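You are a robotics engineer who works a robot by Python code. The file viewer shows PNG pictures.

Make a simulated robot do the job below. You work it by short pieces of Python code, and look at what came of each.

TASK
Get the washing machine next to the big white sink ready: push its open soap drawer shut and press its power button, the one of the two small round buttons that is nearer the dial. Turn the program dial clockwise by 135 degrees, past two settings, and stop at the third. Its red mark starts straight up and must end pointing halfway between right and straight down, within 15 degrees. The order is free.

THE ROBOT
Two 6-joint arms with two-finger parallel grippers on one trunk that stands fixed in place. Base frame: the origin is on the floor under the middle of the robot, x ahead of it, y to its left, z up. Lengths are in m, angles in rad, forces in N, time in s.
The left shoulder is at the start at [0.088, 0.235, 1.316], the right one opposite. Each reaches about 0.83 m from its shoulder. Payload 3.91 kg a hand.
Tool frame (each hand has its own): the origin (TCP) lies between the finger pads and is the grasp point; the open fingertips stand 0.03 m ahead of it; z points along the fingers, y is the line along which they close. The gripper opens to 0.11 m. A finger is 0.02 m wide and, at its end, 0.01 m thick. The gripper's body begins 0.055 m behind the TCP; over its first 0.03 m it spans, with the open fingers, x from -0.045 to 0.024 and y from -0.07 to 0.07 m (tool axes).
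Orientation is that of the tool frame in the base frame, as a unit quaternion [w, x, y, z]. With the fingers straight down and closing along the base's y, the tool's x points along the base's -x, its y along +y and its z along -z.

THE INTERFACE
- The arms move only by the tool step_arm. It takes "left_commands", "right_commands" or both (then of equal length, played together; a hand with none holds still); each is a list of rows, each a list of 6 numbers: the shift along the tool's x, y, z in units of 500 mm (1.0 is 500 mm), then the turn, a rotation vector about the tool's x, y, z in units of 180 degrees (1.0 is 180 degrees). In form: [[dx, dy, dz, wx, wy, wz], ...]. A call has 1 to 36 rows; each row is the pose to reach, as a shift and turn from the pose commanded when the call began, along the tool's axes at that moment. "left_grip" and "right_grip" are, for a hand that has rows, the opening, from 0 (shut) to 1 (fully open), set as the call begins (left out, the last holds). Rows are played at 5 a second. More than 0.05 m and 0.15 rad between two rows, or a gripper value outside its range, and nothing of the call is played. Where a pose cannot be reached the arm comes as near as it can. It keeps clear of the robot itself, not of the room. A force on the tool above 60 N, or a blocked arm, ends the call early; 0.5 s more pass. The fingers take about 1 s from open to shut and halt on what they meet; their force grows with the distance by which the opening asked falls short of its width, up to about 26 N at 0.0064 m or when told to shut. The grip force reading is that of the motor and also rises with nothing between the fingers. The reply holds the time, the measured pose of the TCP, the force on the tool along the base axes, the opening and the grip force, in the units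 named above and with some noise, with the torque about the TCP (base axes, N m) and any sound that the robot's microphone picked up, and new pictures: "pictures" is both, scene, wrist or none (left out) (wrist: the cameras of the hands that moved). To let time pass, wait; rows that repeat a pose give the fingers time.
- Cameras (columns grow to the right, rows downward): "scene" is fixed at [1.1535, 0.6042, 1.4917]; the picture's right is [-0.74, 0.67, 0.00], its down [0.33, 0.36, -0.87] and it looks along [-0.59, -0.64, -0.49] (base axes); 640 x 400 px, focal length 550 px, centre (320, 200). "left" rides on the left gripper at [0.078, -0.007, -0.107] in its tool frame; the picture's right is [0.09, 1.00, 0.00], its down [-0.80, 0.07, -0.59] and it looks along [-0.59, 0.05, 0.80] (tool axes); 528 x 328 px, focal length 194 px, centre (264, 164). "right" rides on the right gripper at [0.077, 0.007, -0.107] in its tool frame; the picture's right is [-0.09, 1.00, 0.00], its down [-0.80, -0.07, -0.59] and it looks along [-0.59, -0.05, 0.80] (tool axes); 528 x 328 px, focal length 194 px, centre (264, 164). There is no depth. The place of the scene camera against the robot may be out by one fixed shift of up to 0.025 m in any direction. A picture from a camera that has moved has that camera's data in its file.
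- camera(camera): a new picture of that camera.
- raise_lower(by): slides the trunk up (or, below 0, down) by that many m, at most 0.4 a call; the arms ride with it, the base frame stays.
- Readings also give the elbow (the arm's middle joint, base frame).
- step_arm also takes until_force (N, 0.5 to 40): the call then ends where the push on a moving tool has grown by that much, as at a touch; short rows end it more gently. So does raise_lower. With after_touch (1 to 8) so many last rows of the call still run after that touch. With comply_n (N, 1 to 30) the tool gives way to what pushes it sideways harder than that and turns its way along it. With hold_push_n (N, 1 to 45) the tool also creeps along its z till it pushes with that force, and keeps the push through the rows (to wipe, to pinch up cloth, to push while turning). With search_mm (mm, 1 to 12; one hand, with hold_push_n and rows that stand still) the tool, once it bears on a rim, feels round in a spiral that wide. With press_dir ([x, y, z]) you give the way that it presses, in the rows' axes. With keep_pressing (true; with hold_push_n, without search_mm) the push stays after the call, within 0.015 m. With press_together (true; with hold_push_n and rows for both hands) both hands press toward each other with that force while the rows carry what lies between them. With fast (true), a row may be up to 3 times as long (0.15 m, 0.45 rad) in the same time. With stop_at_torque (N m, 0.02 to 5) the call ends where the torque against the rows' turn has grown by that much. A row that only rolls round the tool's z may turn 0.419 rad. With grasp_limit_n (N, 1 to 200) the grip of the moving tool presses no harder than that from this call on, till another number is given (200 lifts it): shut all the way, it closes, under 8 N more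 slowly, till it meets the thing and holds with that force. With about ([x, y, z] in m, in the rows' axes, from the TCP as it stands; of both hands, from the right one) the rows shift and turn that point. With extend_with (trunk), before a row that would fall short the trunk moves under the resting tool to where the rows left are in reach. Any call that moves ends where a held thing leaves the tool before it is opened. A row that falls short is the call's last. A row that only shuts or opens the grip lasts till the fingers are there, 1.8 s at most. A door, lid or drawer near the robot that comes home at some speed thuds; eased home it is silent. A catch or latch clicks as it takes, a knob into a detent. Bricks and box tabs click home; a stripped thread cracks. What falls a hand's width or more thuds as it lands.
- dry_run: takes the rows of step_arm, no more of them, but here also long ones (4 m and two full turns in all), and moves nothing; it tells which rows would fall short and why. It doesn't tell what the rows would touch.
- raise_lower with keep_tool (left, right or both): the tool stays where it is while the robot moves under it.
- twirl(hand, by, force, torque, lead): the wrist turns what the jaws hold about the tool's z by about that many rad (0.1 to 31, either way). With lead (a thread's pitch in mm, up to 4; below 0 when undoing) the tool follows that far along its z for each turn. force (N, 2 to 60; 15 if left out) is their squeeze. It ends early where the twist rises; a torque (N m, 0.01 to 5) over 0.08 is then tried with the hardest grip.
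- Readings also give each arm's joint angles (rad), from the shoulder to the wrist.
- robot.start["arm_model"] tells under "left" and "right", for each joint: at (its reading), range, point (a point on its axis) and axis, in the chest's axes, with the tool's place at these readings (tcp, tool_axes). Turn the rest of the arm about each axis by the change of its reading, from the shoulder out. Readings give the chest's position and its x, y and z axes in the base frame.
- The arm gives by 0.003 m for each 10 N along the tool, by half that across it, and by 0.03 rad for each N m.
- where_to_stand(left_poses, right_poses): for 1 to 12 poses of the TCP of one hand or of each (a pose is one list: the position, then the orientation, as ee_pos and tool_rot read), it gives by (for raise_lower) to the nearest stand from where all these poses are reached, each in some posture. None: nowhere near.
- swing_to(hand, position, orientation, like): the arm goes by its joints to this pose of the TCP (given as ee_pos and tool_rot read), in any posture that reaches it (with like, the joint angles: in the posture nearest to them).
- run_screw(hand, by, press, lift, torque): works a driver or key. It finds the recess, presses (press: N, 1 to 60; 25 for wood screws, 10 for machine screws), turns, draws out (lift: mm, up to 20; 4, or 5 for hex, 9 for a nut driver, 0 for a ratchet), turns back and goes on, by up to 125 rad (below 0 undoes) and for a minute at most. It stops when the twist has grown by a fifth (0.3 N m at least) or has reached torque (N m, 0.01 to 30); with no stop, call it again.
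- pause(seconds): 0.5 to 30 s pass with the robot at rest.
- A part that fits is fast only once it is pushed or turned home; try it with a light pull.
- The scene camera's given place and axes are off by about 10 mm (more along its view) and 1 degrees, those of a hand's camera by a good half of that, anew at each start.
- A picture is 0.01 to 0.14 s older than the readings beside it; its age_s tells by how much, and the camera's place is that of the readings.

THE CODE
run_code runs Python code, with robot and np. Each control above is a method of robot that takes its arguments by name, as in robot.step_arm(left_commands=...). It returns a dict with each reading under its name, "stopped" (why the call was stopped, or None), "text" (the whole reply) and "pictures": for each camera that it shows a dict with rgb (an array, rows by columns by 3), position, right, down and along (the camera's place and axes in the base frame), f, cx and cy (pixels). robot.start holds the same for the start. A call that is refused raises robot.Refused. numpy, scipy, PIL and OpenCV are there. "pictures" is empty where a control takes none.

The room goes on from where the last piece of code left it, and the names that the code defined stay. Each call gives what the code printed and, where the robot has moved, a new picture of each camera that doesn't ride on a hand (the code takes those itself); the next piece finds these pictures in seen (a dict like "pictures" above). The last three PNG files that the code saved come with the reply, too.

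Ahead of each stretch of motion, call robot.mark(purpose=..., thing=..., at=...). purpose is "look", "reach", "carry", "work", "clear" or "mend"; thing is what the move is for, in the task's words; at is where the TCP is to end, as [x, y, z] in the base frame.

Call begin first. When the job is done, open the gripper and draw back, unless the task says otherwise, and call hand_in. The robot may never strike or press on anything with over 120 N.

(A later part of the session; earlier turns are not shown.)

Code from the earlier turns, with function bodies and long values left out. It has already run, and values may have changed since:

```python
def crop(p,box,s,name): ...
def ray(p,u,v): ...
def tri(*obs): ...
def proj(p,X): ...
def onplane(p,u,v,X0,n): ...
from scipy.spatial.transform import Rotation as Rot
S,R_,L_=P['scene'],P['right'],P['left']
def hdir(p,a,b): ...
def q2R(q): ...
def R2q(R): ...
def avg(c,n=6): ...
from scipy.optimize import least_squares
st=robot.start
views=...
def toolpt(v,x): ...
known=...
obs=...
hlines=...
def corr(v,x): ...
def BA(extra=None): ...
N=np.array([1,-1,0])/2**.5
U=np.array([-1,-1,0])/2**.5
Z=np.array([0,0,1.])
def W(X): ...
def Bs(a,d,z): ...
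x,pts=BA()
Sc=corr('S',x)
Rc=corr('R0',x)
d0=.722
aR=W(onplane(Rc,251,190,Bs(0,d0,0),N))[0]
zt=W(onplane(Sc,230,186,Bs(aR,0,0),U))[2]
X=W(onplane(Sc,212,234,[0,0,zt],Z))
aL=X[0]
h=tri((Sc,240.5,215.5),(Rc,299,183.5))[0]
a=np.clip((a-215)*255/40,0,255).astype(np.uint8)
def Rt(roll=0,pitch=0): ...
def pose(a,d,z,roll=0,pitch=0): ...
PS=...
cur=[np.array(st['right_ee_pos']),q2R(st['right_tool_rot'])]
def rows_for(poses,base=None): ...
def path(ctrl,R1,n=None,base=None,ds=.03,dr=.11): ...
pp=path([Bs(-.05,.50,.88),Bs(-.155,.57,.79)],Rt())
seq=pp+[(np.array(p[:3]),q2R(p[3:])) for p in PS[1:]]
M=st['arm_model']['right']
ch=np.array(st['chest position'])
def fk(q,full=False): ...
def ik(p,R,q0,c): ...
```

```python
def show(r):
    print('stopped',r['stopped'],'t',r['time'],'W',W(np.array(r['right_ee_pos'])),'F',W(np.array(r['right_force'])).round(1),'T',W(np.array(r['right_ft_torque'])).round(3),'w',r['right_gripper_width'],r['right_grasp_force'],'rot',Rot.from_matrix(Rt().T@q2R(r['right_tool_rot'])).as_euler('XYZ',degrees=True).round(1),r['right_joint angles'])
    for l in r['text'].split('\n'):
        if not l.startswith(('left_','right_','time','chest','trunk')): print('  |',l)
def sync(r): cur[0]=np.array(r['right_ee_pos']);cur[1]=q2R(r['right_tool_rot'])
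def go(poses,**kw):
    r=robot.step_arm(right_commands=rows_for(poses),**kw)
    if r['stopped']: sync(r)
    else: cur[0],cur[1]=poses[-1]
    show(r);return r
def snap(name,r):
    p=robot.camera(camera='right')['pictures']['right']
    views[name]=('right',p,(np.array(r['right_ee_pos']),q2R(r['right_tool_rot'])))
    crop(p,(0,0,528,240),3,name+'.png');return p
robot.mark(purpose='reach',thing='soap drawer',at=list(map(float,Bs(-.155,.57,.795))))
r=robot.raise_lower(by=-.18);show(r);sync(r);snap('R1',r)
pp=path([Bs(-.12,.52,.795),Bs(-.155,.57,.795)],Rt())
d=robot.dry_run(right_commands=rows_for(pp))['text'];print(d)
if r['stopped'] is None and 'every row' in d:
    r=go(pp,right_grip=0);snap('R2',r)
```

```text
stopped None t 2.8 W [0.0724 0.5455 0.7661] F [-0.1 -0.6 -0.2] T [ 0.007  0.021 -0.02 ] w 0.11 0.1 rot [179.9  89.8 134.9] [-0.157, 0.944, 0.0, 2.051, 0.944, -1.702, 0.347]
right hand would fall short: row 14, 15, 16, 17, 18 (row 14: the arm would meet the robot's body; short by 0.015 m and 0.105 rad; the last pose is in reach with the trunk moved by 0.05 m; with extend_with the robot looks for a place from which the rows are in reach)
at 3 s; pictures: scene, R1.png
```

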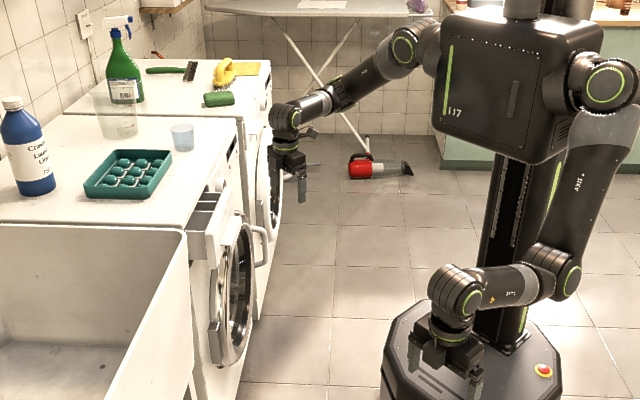

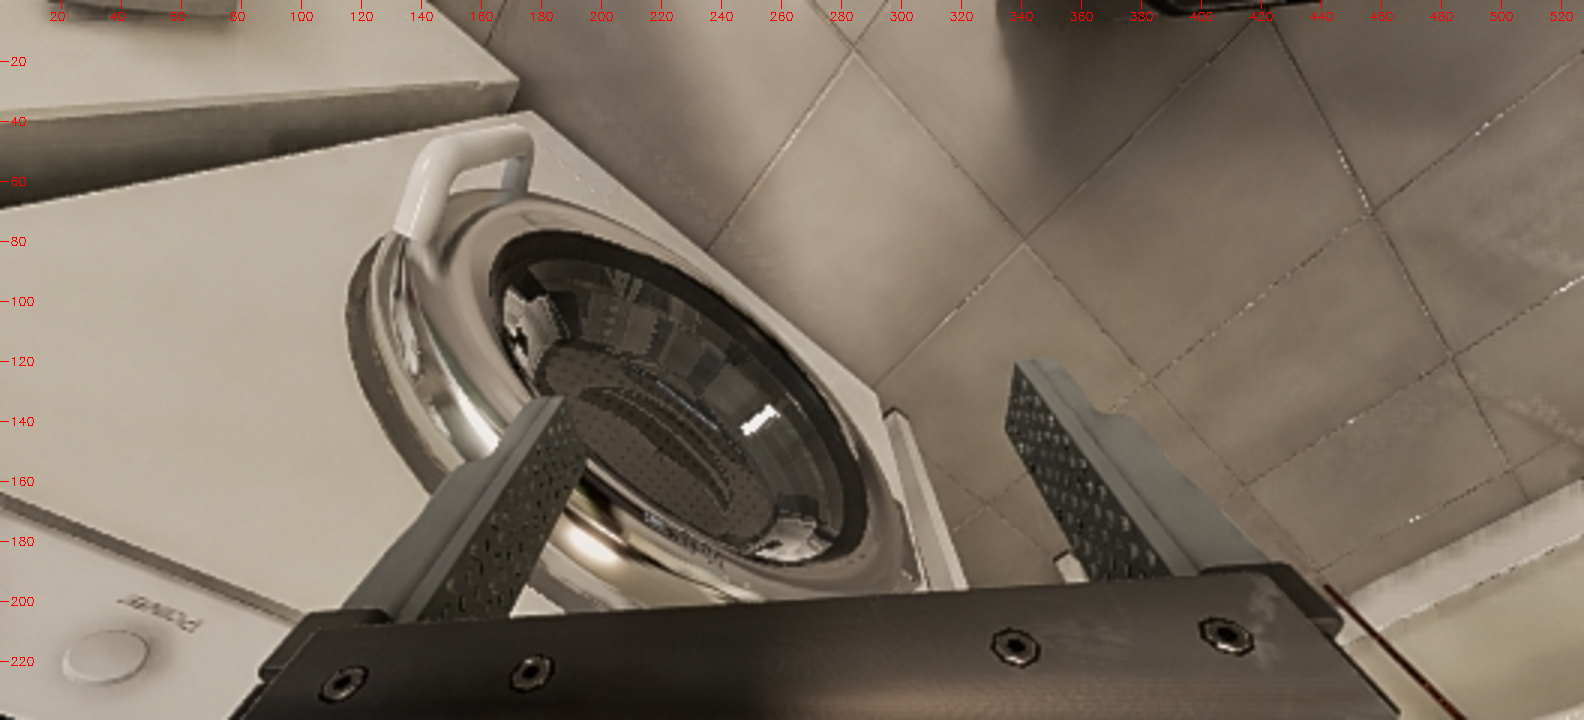

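```python
crop(views['R1'][1],(0,150,130,328),6,'a.png')
obs['pow'].append(('R1',34.6,218.2));obs['leg1'].append(('R1',298,138))
hlines+=[('R1',(0,167),(95,207),0),('R1',(0,69.5),(177,36.7),2)]
x,pts=BA()
def Ry(yaw,pitch=0,roll=0): return Rot.from_euler('z',yaw,degrees=True).as_matrix()@Rt(roll,pitch)
for a,dd,yaw,pitch in [(-.15,.60,0,0),(-.13,.60,0,0),(-.15,.60,0,20),(-.15,.60,10,0),(-.15,.60,10,15),(-.15,.60,15,15),(-.14,.60,0,30)]:
    pp=path([Bs(-.06,.55,.80),Bs(a,dd,.80)],Ry(yaw,pitch))
    print(a,dd,yaw,pitch,robot.dry_run(right_commands=rows_for(pp+[(Bs(a,.7,.8),Ry(yaw,pitch))]))['text'])
```

```text
cost 23.76746517821298 48 max 3.5264660964035213 92
[[ 0.0068  0.0035  0.0293 -0.0208 -0.0084  0.0001]
 [ 0.0001  0.0018  0.0098 -0.0031  0.0074 -0.0053]
 [ 0.0023  0.0059  0.0129  0.0038 -0.0077 -0.0111]] 45.09494209868378
dial [ 0.4789 -0.5142  0.7788] W [0.0249 0.7022 0.7788] [0.0019 0.0018 0.0023]
UL [ 0.4038 -0.6202  0.8093] W [0.153  0.7241 0.8093] [0.0017 0.0024 0.0026]
LL [ 0.4023 -0.619   0.7818] W [0.1532 0.7221 0.7818] [0.0017 0.0025 0.0028]
UR [ 0.2997 -0.7279  0.808 ] W [0.3028 0.7266 0.808 ] [0.0015 0.0046 0.0034]
LR [ 0.2993 -0.7237  0.7807] W [0.3001 0.7234 0.7807] [0.0015 0.0045 0.0036]
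pow [ 0.3851 -0.6362  0.7579] W [0.1775 0.7222 0.7579] [0.0014 0.0022 0.0014]
start [ 0.3107 -0.7078  0.7607] W [0.2809 0.7202 0.7607] [0.0015 0.0041 0.0037]
leg1 [ 0.7558 -0.2909 -0.0003] W [-0.3287  0.7401 -0.0003] [0.005  0.0059 0.0065]
leg2 [1.1064 0.0595 0.0042] W [-0.8244  0.7403  0.0042] [0.008  0.0073 0.0072]
-0.15 0.6 0 0 every row is in reach
-0.13 0.6 0 0 every row is in reach
-0.15 0.6 0 20 every row is in reach
-0.15 0.6 10 0 every row is in reach
-0.15 0.6 10 15 every row is in reach
-0.15 0.6 15 15 every row is in reach
-0.14 0.6 0 30 every row is in reach
at 3 s; pictures: scene, a.png
```

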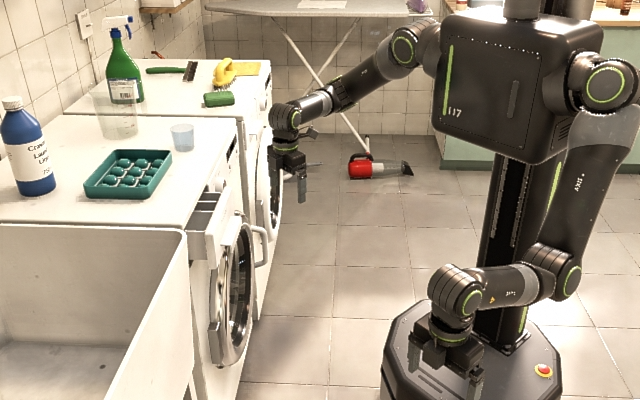

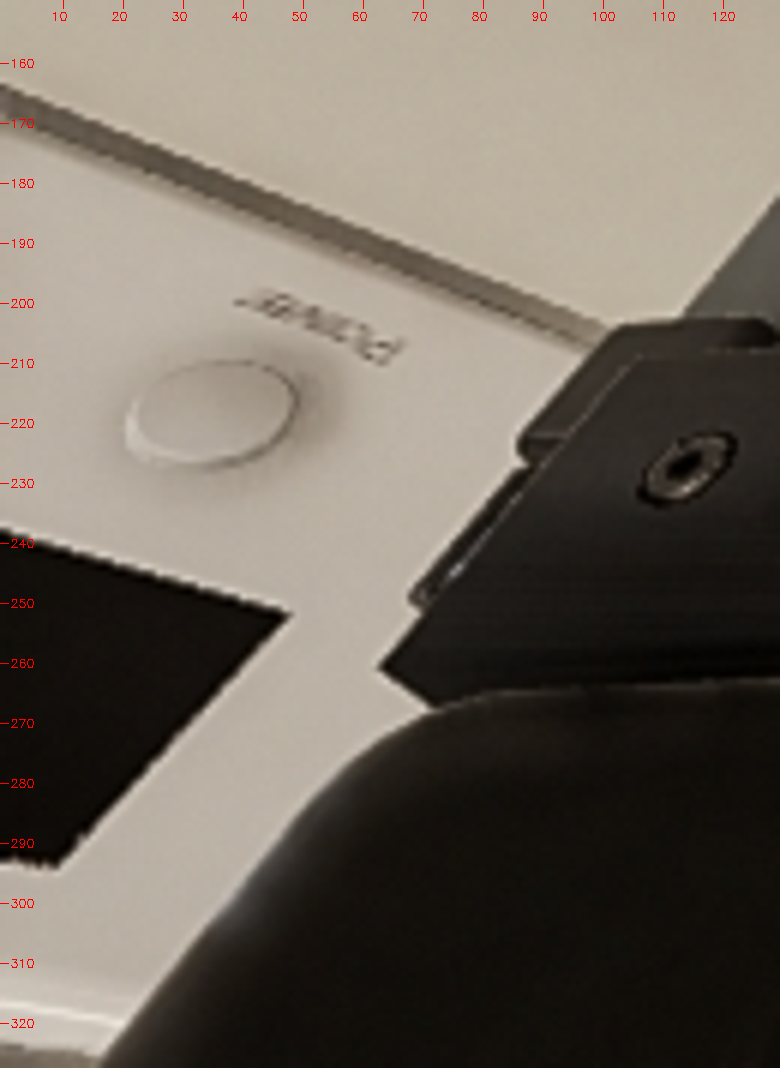

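```python
obs['pow'][-1]=('R1',35.6,217.8);obs['LL'].append(('R1',48.5,251.7));obs['UL'].append(('R1',9,294))
hlines[-2]=('R1',(0,163.5),(100,204.5),0)
robot.mark(purpose='reach',thing='soap drawer',at=list(map(float,Bs(-.15,.60,.80))))
pp=path([Bs(-.09,.55,.80),Bs(-.15,.60,.80)],Ry(0,10))
d=robot.dry_run(right_commands=rows_for(pp))['text'];print(d)
if 'every row' in d:
    r=go(pp,right_grip=0);snap('R2',r)
```

```text
every row is in reach
stopped None t 7.0 W [-0.1498  0.6003  0.7985] F [ 0.1 -0.1  0. ] T [-0.021 -0.007 -0.01 ] w 0.0002 18.4 rot [-0.  10.2 -0.1] [0.023, -0.154, 0.0, 1.773, -1.279, -0.852, 1.105]
  | right joints allow a turn about the tool's z of: [1.745, -4.014]
at 7 s; pictures: scene, R2.png
```

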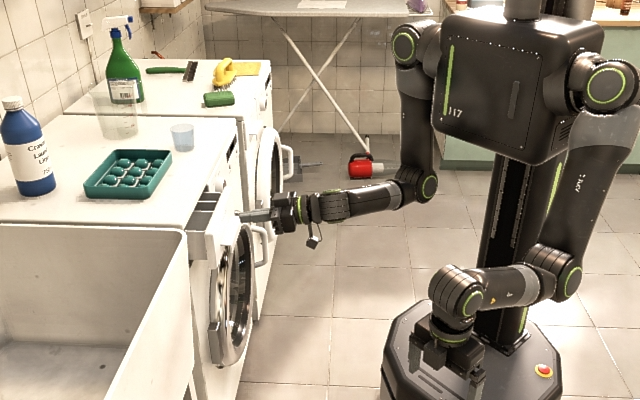

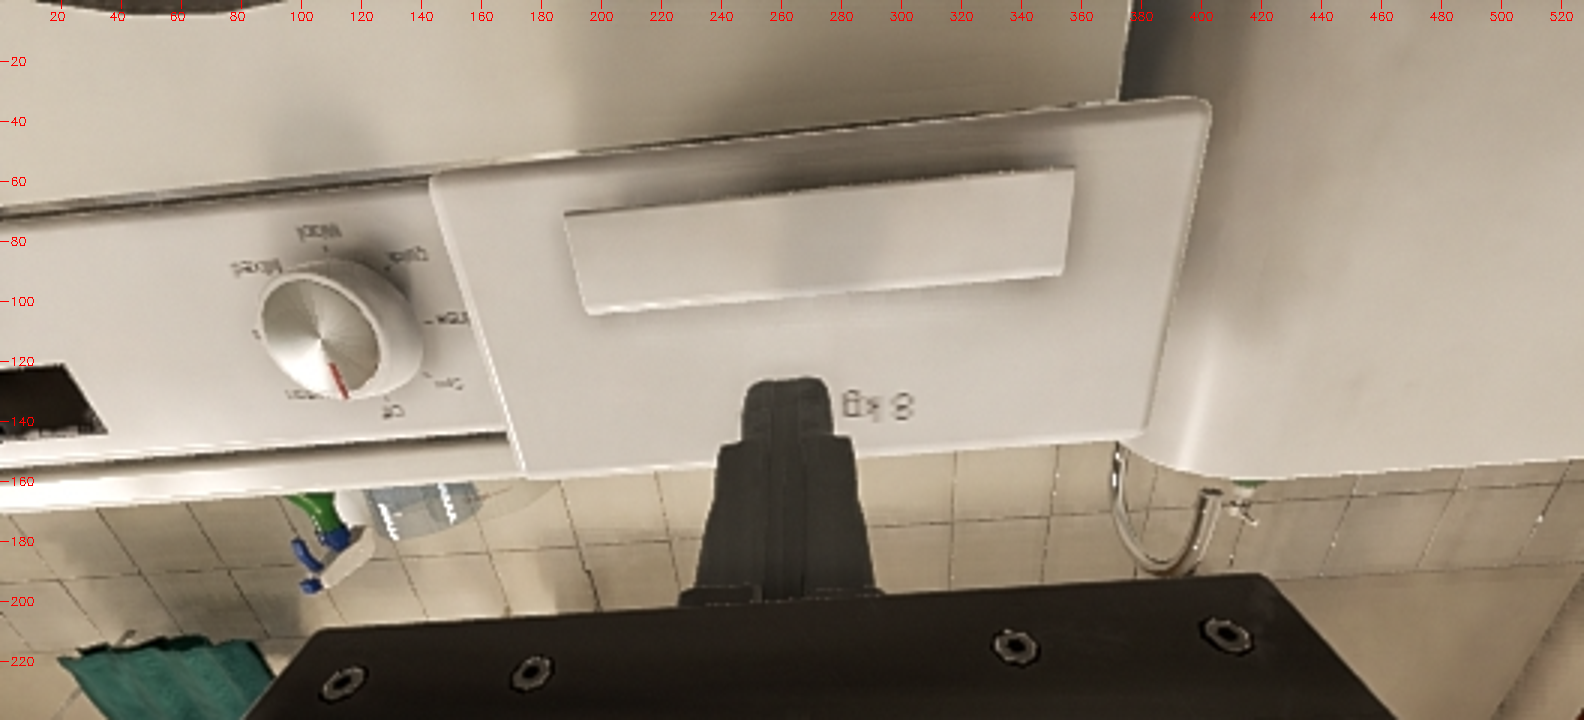

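```python
crop(views['R2'][1],(0,60,180,160),7,'a.png')
crop(seen['scene'],(170,170,330,280),7,'b.png')
obs['dial'].append(('R2',106.3,113.3));obs['LL'].append(('R2',21,120.7));obs['UL'].append(('R2',35.5,143.8))
obs['lipUR']=[('S',240.5,215.5),('R0',299,183.5),('R2',196,104.5)]
obs['lipLR']=[('R0',297,175.5),('R2',187.7,71)]
obs['lipUL']=[('S',231,244.5),('R2',353.7,91)]
obs['drUL']=[('S',212,234),('R2',381,145)]
obs['drUR']=[('S',231,186),('R2',174,158)]
hlines+=[('R2',(187.7,71),(357.7,55.5),0)]
x,pts=BA()
```

```text
cost 25.257325725024202 66 max 1.8211069803603117 119
[[ 0.0086 -0.001   0.0276 -0.0242 -0.0101  0.0048]
 [ 0.0008  0.0015  0.0082 -0.0071  0.0025 -0.0011]
 [ 0.0028  0.0053  0.0128  0.     -0.0109 -0.0123]] 44.969672063558086
dial [ 0.4796 -0.516   0.7782] W [0.0258 0.704  0.7782] [0.0008 0.0014 0.0009]
UL [ 0.4028 -0.6206  0.811 ] W [0.154  0.7236 0.811 ] [0.0007 0.0011 0.0007]
LL [ 0.403  -0.6206  0.7802] W [0.1539 0.7238 0.7802] [0.0007 0.0012 0.0008]
UR [ 0.2979 -0.7316  0.8067] W [0.3067 0.728  0.8067] [0.001  0.0038 0.0031]
LR [ 0.2977 -0.7273  0.7791] W [0.3038 0.7248 0.7791] [0.0011 0.0037 0.0034]
pow [ 0.3844 -0.6382  0.7582] W [0.1794 0.7231 0.7582] [0.0011 0.0018 0.0013]
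start [ 0.3093 -0.7111  0.7592] W [0.2841 0.7216 0.7592] [0.0012 0.0033 0.0034]
leg1 [ 0.7597 -0.2946  0.0004] W [-0.3289  0.7455  0.0004] [0.0047 0.0037 0.0065]
leg2 [1.1134 0.0552 0.0038] W [-0.8263  0.7482  0.0038] [0.0076 0.0054 0.007 ]
lipUR [ 0.5237 -0.3816  0.7678] W [-0.1005  0.6402  0.7678] [0.0009 0.0013 0.0006]
lipLR [ 0.5236 -0.3821  0.7444] W [-0.1     0.6405  0.7444] [0.001  0.0016 0.0006]
lipUL [ 0.6086 -0.2972  0.7678] W [-0.2202  0.6405  0.7678] [0.0021 0.0011 0.0008]
drUL [ 0.6586 -0.2852  0.8246] W [-0.264   0.6673  0.8246] [0.0023 0.001  0.0013]
drUR [ 0.5108 -0.4337  0.8229] W [-0.0545  0.6678  0.8229] [0.0009 0.0023 0.0011]
at 7 s; pictures: a.png, b.png
```

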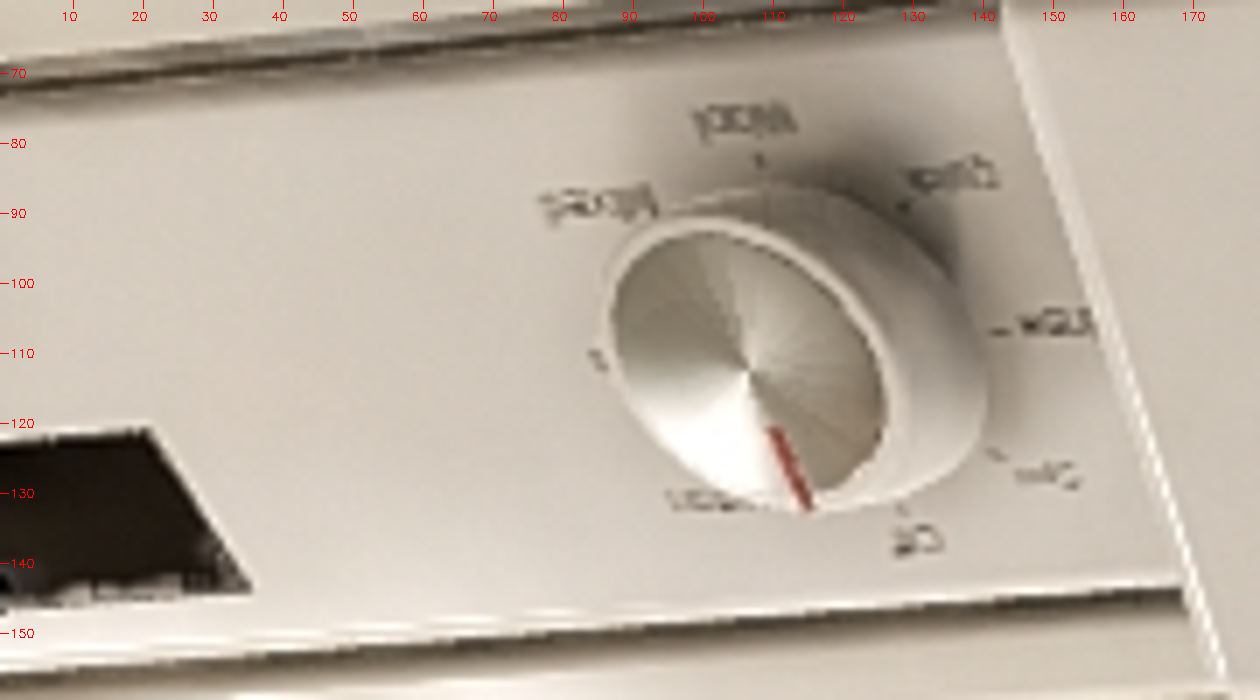

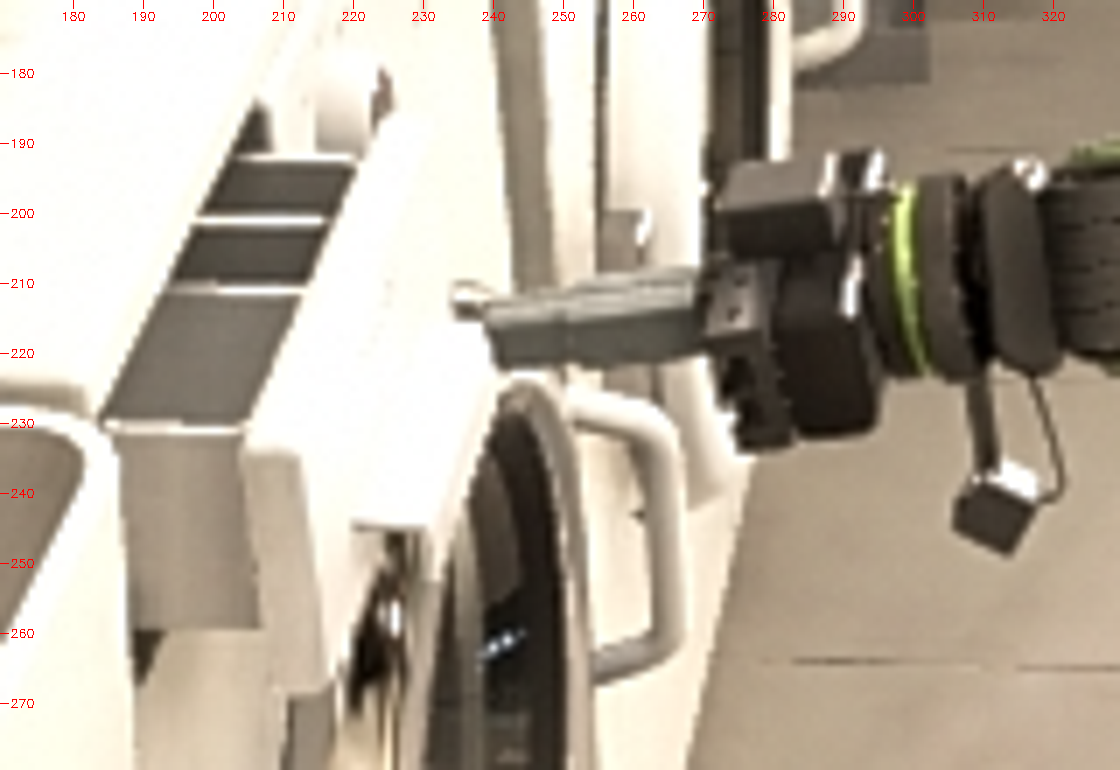

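```python
def line(p1,step=.005,R=None):
    p0,R0=cur;n=max(1,int(np.ceil(np.linalg.norm(p1-p0)/step)))
    return [(p0+(p1-p0)*k/n,R0 if R is None else R) for k in range(1,n+1)]
tgt=Bs(-.15,.704,.80)
robot.mark(purpose='work',thing='soap drawer',at=list(map(float,Bs(-.15,.694,.80))))
ds=list(np.arange(.605,.686,.005))+list(np.arange(.688,.7061,.003))
r=go([(Bs(-.15,d,.80),Ry(0,10)) for d in ds],until_force=16);snap('R3',r)
crop(robot.camera(camera='scene')['pictures']['scene'],(160,160,320,280),7,'b.png')
```

```text
stopped stopped in row 24 (right hand): the force on the tool changed by as much as was asked; the commanded pose now lies on the row's line, as far along as the tool got t 12.3 W [-0.1491  0.6926  0.7982] F [-1.1 -4.2 -2.4] T [-0.035 -0.049  0.05 ] w 0.0002 18.6 rot [ 0.3 10.5 -0.2] [0.202, 0.091, 0.0, 1.567, -1.086, -0.915, 1.175]
  | right joints allow a turn about the tool's z of: [1.745, -4.189]
  | heard: click
  | stopped in row 24 (right hand): the force on the tool changed by as much as was asked; the commanded pose now lies on the row's line, as far along as the tool got
at 12 s; pictures: scene, R3.png, b.png
```

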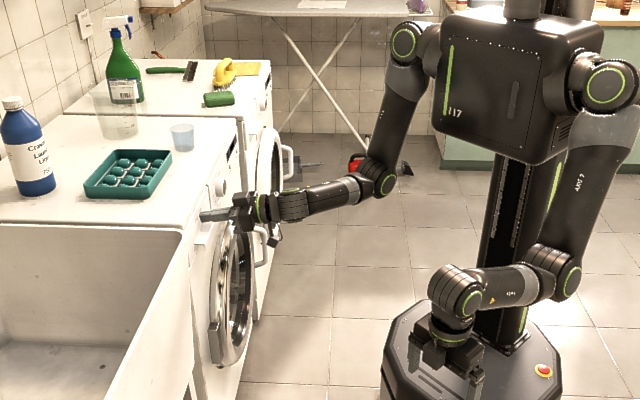

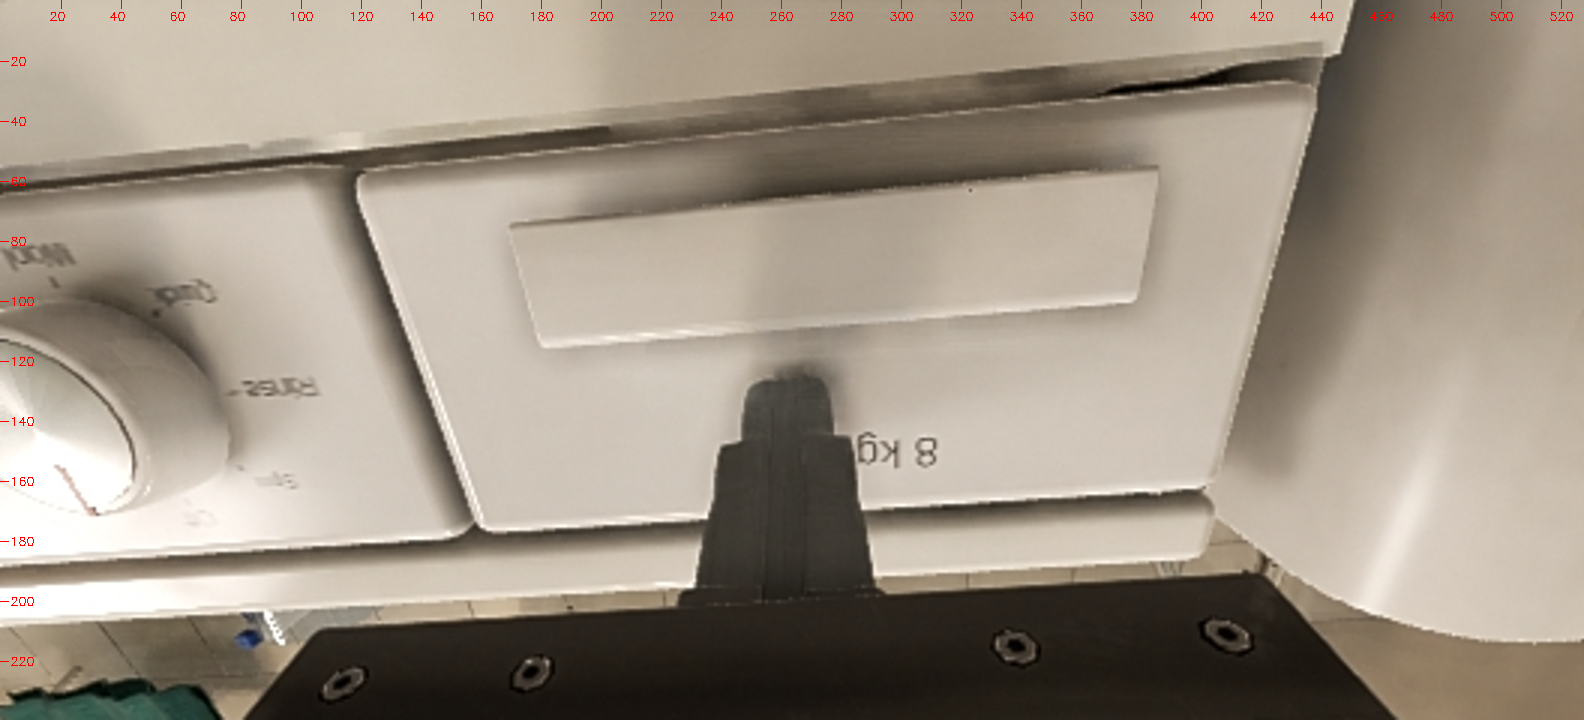

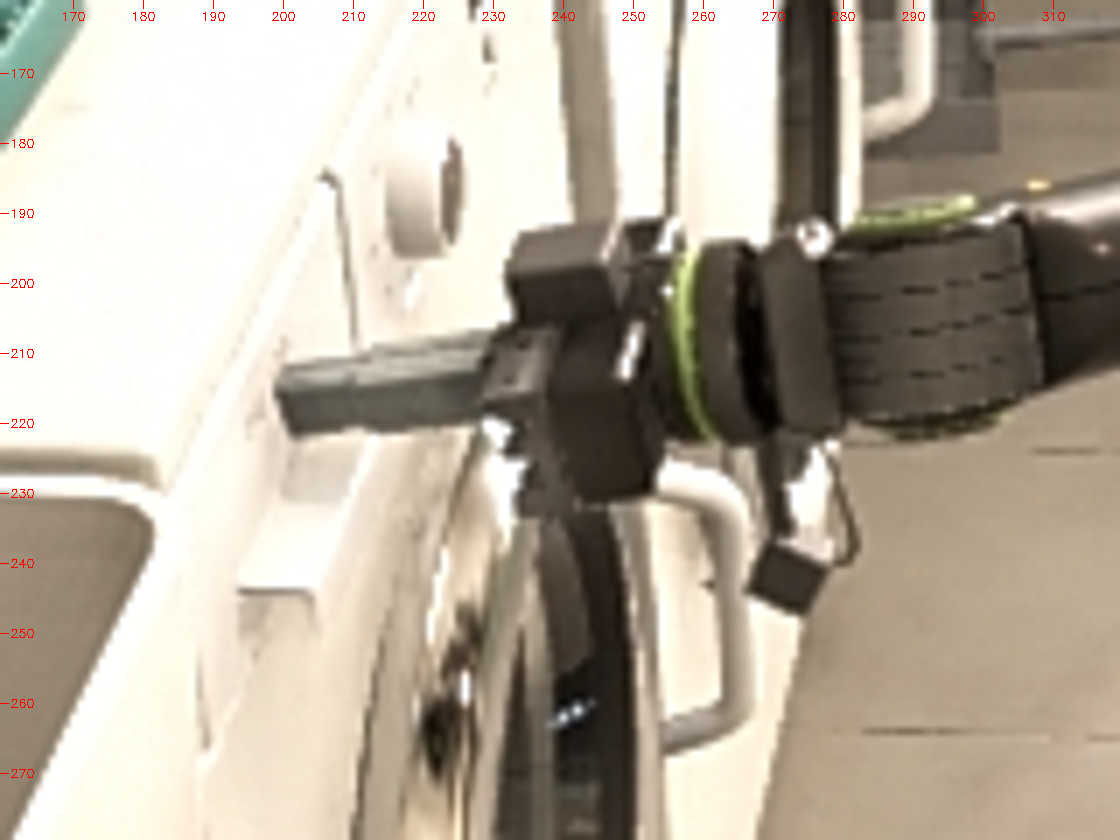

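```python
pre=Bs(.026,.65,.7785)
pp=path([Bs(-.15,.61,.80),Bs(-.03,.61,.785),pre],Rt(-90),dr=.125)
print([W(p).round(3).tolist() for p,_ in pp])
d=robot.dry_run(right_commands=rows_for(pp+[(Bs(.026,.69,.778),Rt(k)) for k in (-90,-60,-30,0,25,50)]))['text'];print(d)
if 'every row' in d:
    robot.mark(purpose='reach',thing='program dial',at=list(map(float,Bs(.026,.689,.7785))))
    r=go(pp,right_grip=.68);snap('R4',r)
    crop(views['R4'][1],(190,70,340,190),8,'a.png')
```

```text
[[-0.149, 0.687, 0.798], [-0.147, 0.676, 0.798], [-0.142, 0.66, 0.798], [-0.131, 0.647, 0.797], [-0.118, 0.637, 0.795], [-0.103, 0.63, 0.794], [-0.086, 0.626, 0.792], [-0.07, 0.624, 0.79], [-0.053, 0.624, 0.788], [-0.036, 0.626, 0.786], [-0.02, 0.629, 0.784], [-0.004, 0.635, 0.782], [0.012, 0.641, 0.78], [0.021, 0.647, 0.779], [0.026, 0.65, 0.778]]
every row is in reach
stopped None t 16.4 W [0.0235 0.65   0.7777] F [ 0.8 -0.5 -0.1] T [ 0.028  0.    -0.01 ] w 0.0751 0.1 rot [ -0.2  -0.5 -89.8] [-0.227, 0.3, 0.0, 1.772, -1.314, -0.789, 0.056]
  | right joints allow a turn about the tool's z of: [2.967, -2.967]
at 16 s; pictures: scene, R4.png, a.png
```

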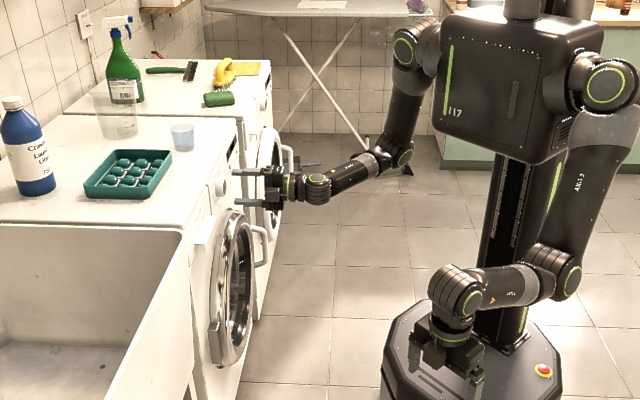

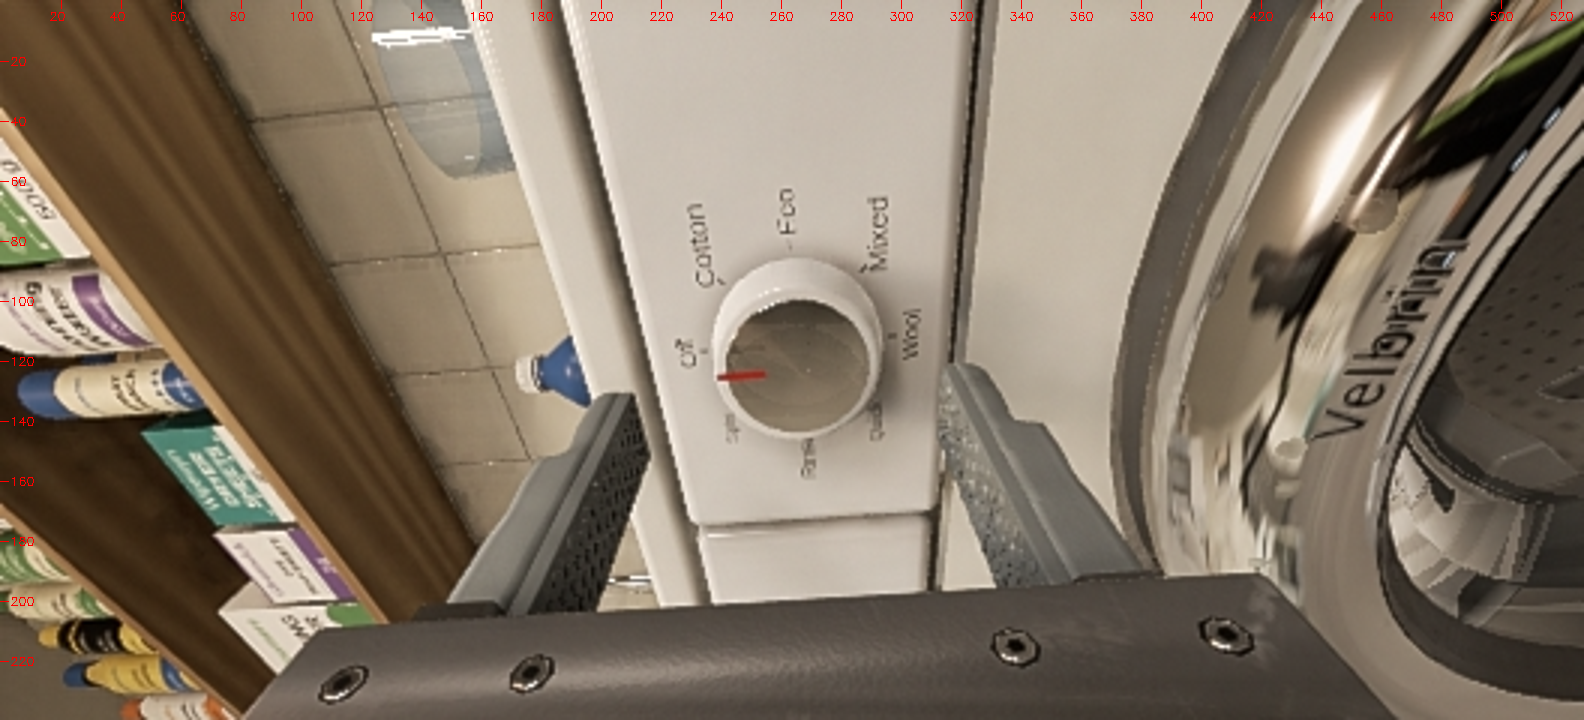

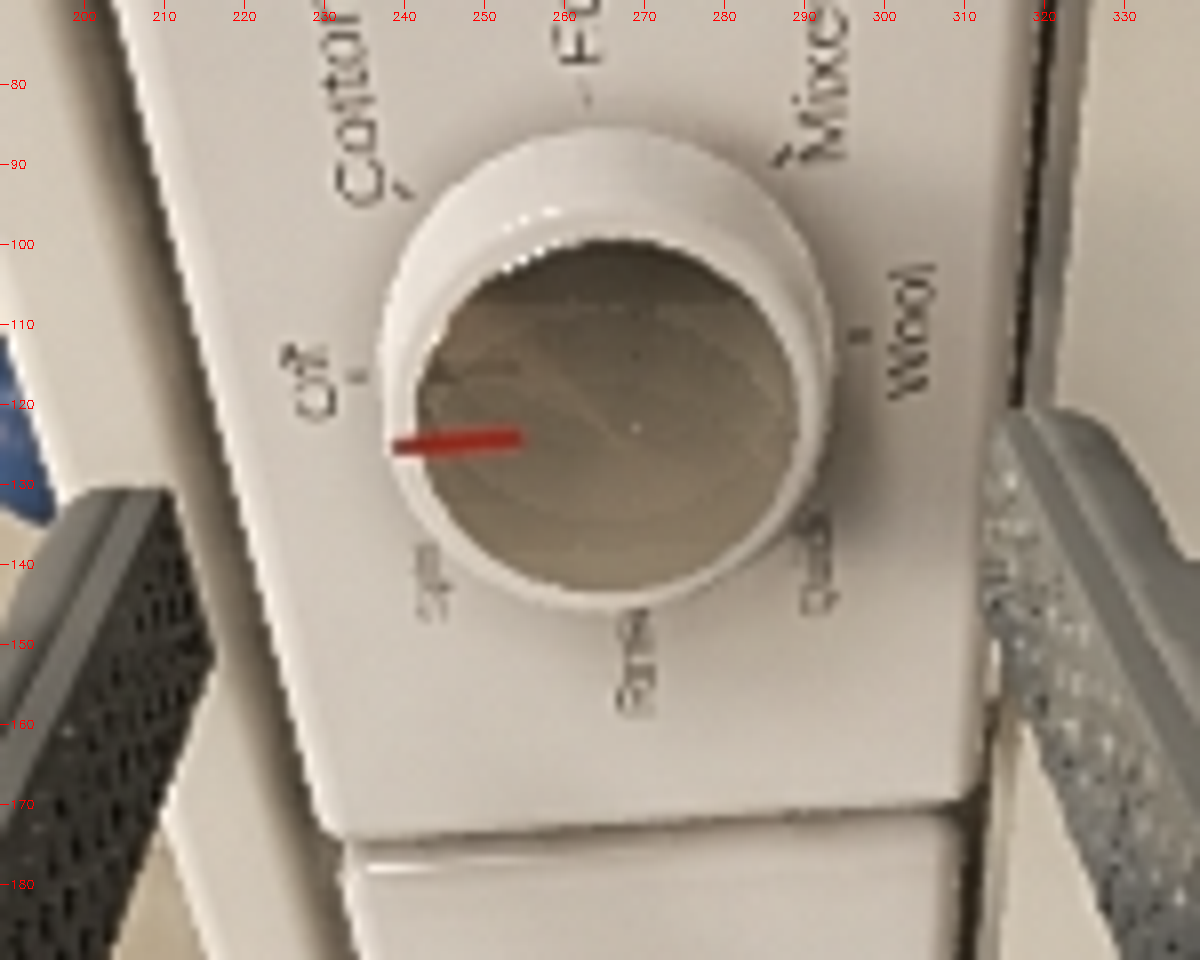

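```python
obs['dial'].append(('R4',265.7,123.5))
obs['tWool']=[('R2',108,82.4),('R3',17.5,93.7),('R4',297,111.4)]
obs['tOff']=[('R2',128.4,132.3),('R4',234.2,116.4)]
obs['tRinse']=[('R2',142.3,106.8),('R3',77.5,130.3)]
obs['redIn']=[('R2',110,120.4),('R3',19,154.5),('R4',254.7,124.2)]
obs['redOut']=[('R2',115.2,132.3),('R3',32,171),('R4',238.5,125.4)]
w=.0751/2
known+=[('R4',toolpt('R4',[.01,-w,.03]),(210.7,130.7)),('R4',toolpt('R4',[-.01,-w,.03]),(216.3,151)),('R4',toolpt('R4',[.01,w,.03]),(314.3,121.5))]
x,pts=BA()
C=corr('R4',x)
for uv in [(241.5,121),(289.5,121),(265,99.3),(266,143.7)]: print(W(onplane(C,*uv,pts['dial'],N)))
for uv in [(236.5,114),(293.5,112),(265,85.3),(263,81.7),(287.5,89.3),(240,93.4)]: print(W(onplane(C,*uv,Bs(0,.7245,0),N)))
print(W(cur[0]),views['R4'][2][1].T@(views['R4'][1]['position']-views['R4'][2][0]))
```

```text
cost 38.28640758295626 85 max 2.064267474490009 21
[[ 0.007  -0.0025  0.0261 -0.0255 -0.0089  0.0046]
 [ 0.0011  0.0006  0.0083 -0.0095  0.0012  0.0006]
 [ 0.003   0.0051  0.0127 -0.0018 -0.0119 -0.0125]] 44.86739365883019
dial [ 0.4802 -0.5144  0.7768] W [0.0242 0.7033 0.7768] [0.0007 0.0007 0.0006]
UL [ 0.4026 -0.6214  0.8105] W [0.1547 0.7241 0.8105] [0.0007 0.001  0.0006]
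LL [ 0.403  -0.6214  0.7795] W [0.1544 0.7244 0.7795] [0.0007 0.0011 0.0008]
UR [ 0.2974 -0.7322  0.8055] W [0.3075 0.728  0.8055] [0.0009 0.0037 0.0031]
LR [ 0.2972 -0.7278  0.778 ] W [0.3045 0.7248 0.778 ] [0.001  0.0036 0.0033]
pow [ 0.384  -0.6385  0.7576] W [0.18   0.7231 0.7576] [0.0011 0.0018 0.0012]
start [ 0.3089 -0.7115  0.7581] W [0.2847 0.7215 0.7581] [0.0011 0.0033 0.0033]
leg1 [ 0.7616 -0.2956  0.0008] W [-0.3295  0.7476  0.0008] [0.0046 0.0035 0.0065]
leg2 [1.1164 0.0539 0.0039] W [-0.8276  0.7513  0.0039] [0.0075 0.0052 0.007 ]
lipUR [ 0.5242 -0.3817  0.7674] W [-0.1007  0.6406  0.7674] [0.0008 0.0013 0.0006]
lipLR [ 0.5242 -0.3824  0.7439] W [-0.1003  0.641   0.7439] [0.001  0.0016 0.0006]
lipUL [ 0.6089 -0.2973  0.7676] W [-0.2204  0.6408  0.7676] [0.0021 0.001  0.0007]
drUL [ 0.659  -0.2854  0.8246] W [-0.2642  0.6678  0.8246] [0.0023 0.0009 0.0013]
drUR [ 0.511  -0.4338  0.8225] W [-0.0546  0.6681  0.8225] [0.0009 0.0022 0.0011]
tWool [ 0.4951 -0.5285  0.7475] W [0.0236 0.7238 0.7475] [0.0005 0.0008 0.0005]
tOff [ 0.4943 -0.5284  0.8058] W [0.0241 0.7232 0.8058] [0.001  0.001  0.0006]
tRinse [ 0.5159 -0.5109  0.7776] W [-0.0036  0.7261  0.7776] [0.0006 0.0043 0.0008]
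redIn [ 0.4803 -0.514   0.786 ] W [0.0238 0.7031 0.786 ] [0.0005 0.0007 0.0005]
redOut [ 0.4807 -0.5144  0.7999] W [0.0238 0.7036 0.7999] [0.0005 0.0007 0.0005]
[0.0277 0.7033 0.7964]
[0.0241 0.7033 0.7559]
[0.0443 0.7033 0.7749]
[0.0036 0.7033 0.7776]
[0.0257 0.7245 0.8036]
[0.0229 0.7245 0.7501]
[0.0492 0.7245 0.7745]
[0.0523 0.7245 0.776 ]
[0.0441 0.7245 0.7553]
[0.0443 0.7245 0.7972]
[0.026  0.65   0.7785] [ 0.0775  0.0058 -0.1064]
at 16 s; pictures: none, as the robot has not moved
```

```python
sync(r)
G=Bs(.0239,.690,.7768)
r=go(path([G],Rt(-90),n=6))
if r['stopped'] is None and np.linalg.norm(r['right_force'])<3:
    r=go([(G,Rt(-90))],right_grip=0,grasp_limit_n=20)
snap('R5',r);crop(views['R5'][1],(190,90,340,210),8,'a.png')
```

```text
stopped None t 18.1 W [0.0263 0.6925 0.7773] F [-0.1  0.6 -0.2] T [ 0.042 -0.028 -0.02 ] w 0.0751 0.0 rot [ -0.1  -0.1 -89.9] [-0.152, 0.384, 0.0, 1.679, -1.239, -0.787, 0.075]
  | right joints allow a turn about the tool's z of: [2.793, -2.967]
stopped None t 19.9 W [0.0249 0.691  0.7766] F [-0.8 -2.5  0.2] T [-0.283  0.     0.   ] w 0.0512 18.5 rot [ -0.   -0.1 -90. ] [-0.152, 0.38, 0.0, 1.676, -1.248, -0.787, 0.079]
  | right joints allow a turn about the tool's z of: [2.967, -2.967]
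at 20 s; pictures: scene, R5.png, a.png
```

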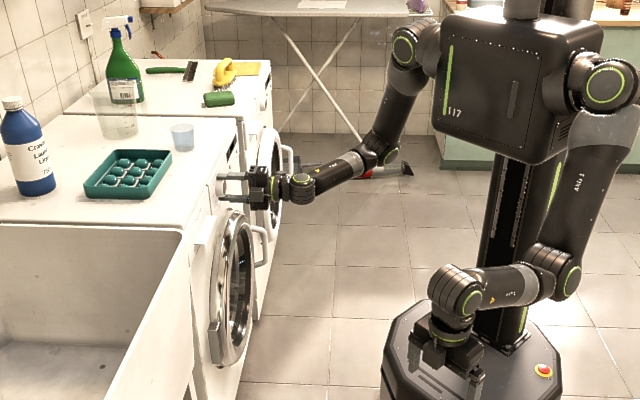

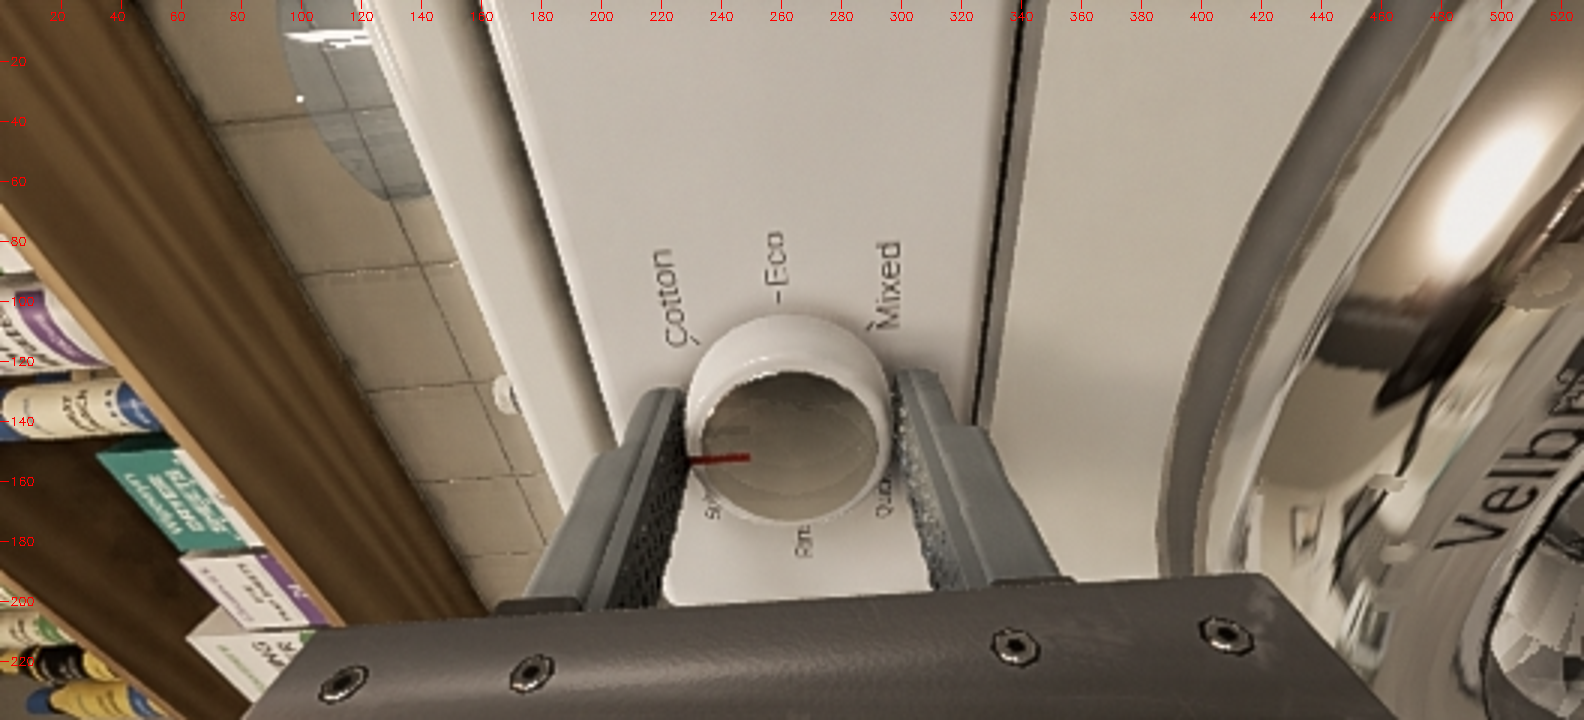

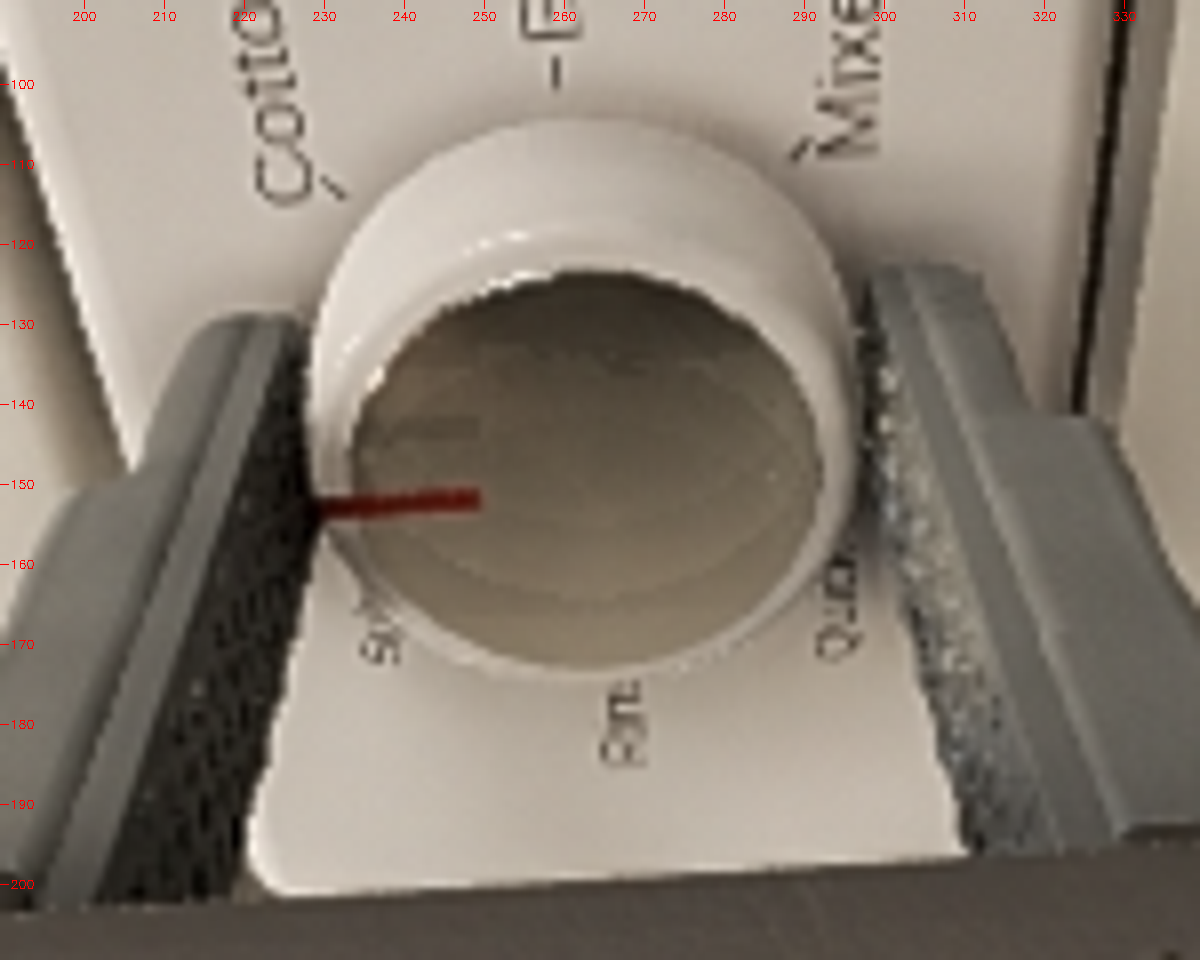

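```python
robot.mark(purpose='work',thing='program dial',at=list(map(float,G)))
pp=path([G],Rt(45),dr=.13)
pp=[(G,R) for _,R in pp]
r=go(pp,stop_at_torque=1.0)
snap('R6',r);crop(views['R6'][1],(190,90,340,210),8,'a.png')
```

```text
stopped None t 24.6 W [0.0243 0.6911 0.7765] F [-2.5 -1.1 -5.5] T [-0.219 -0.007  0.23 ] w 0.0512 18.6 rot [-0.7  0.6 45.3] [-0.157, 0.387, 0.0, 1.688, -1.222, -0.778, 2.421]
  | right joints allow a turn about the tool's z of: [0.524, -5.411]
  | heard: click, click, click
at 25 s; pictures: scene, R6.png, a.png
```

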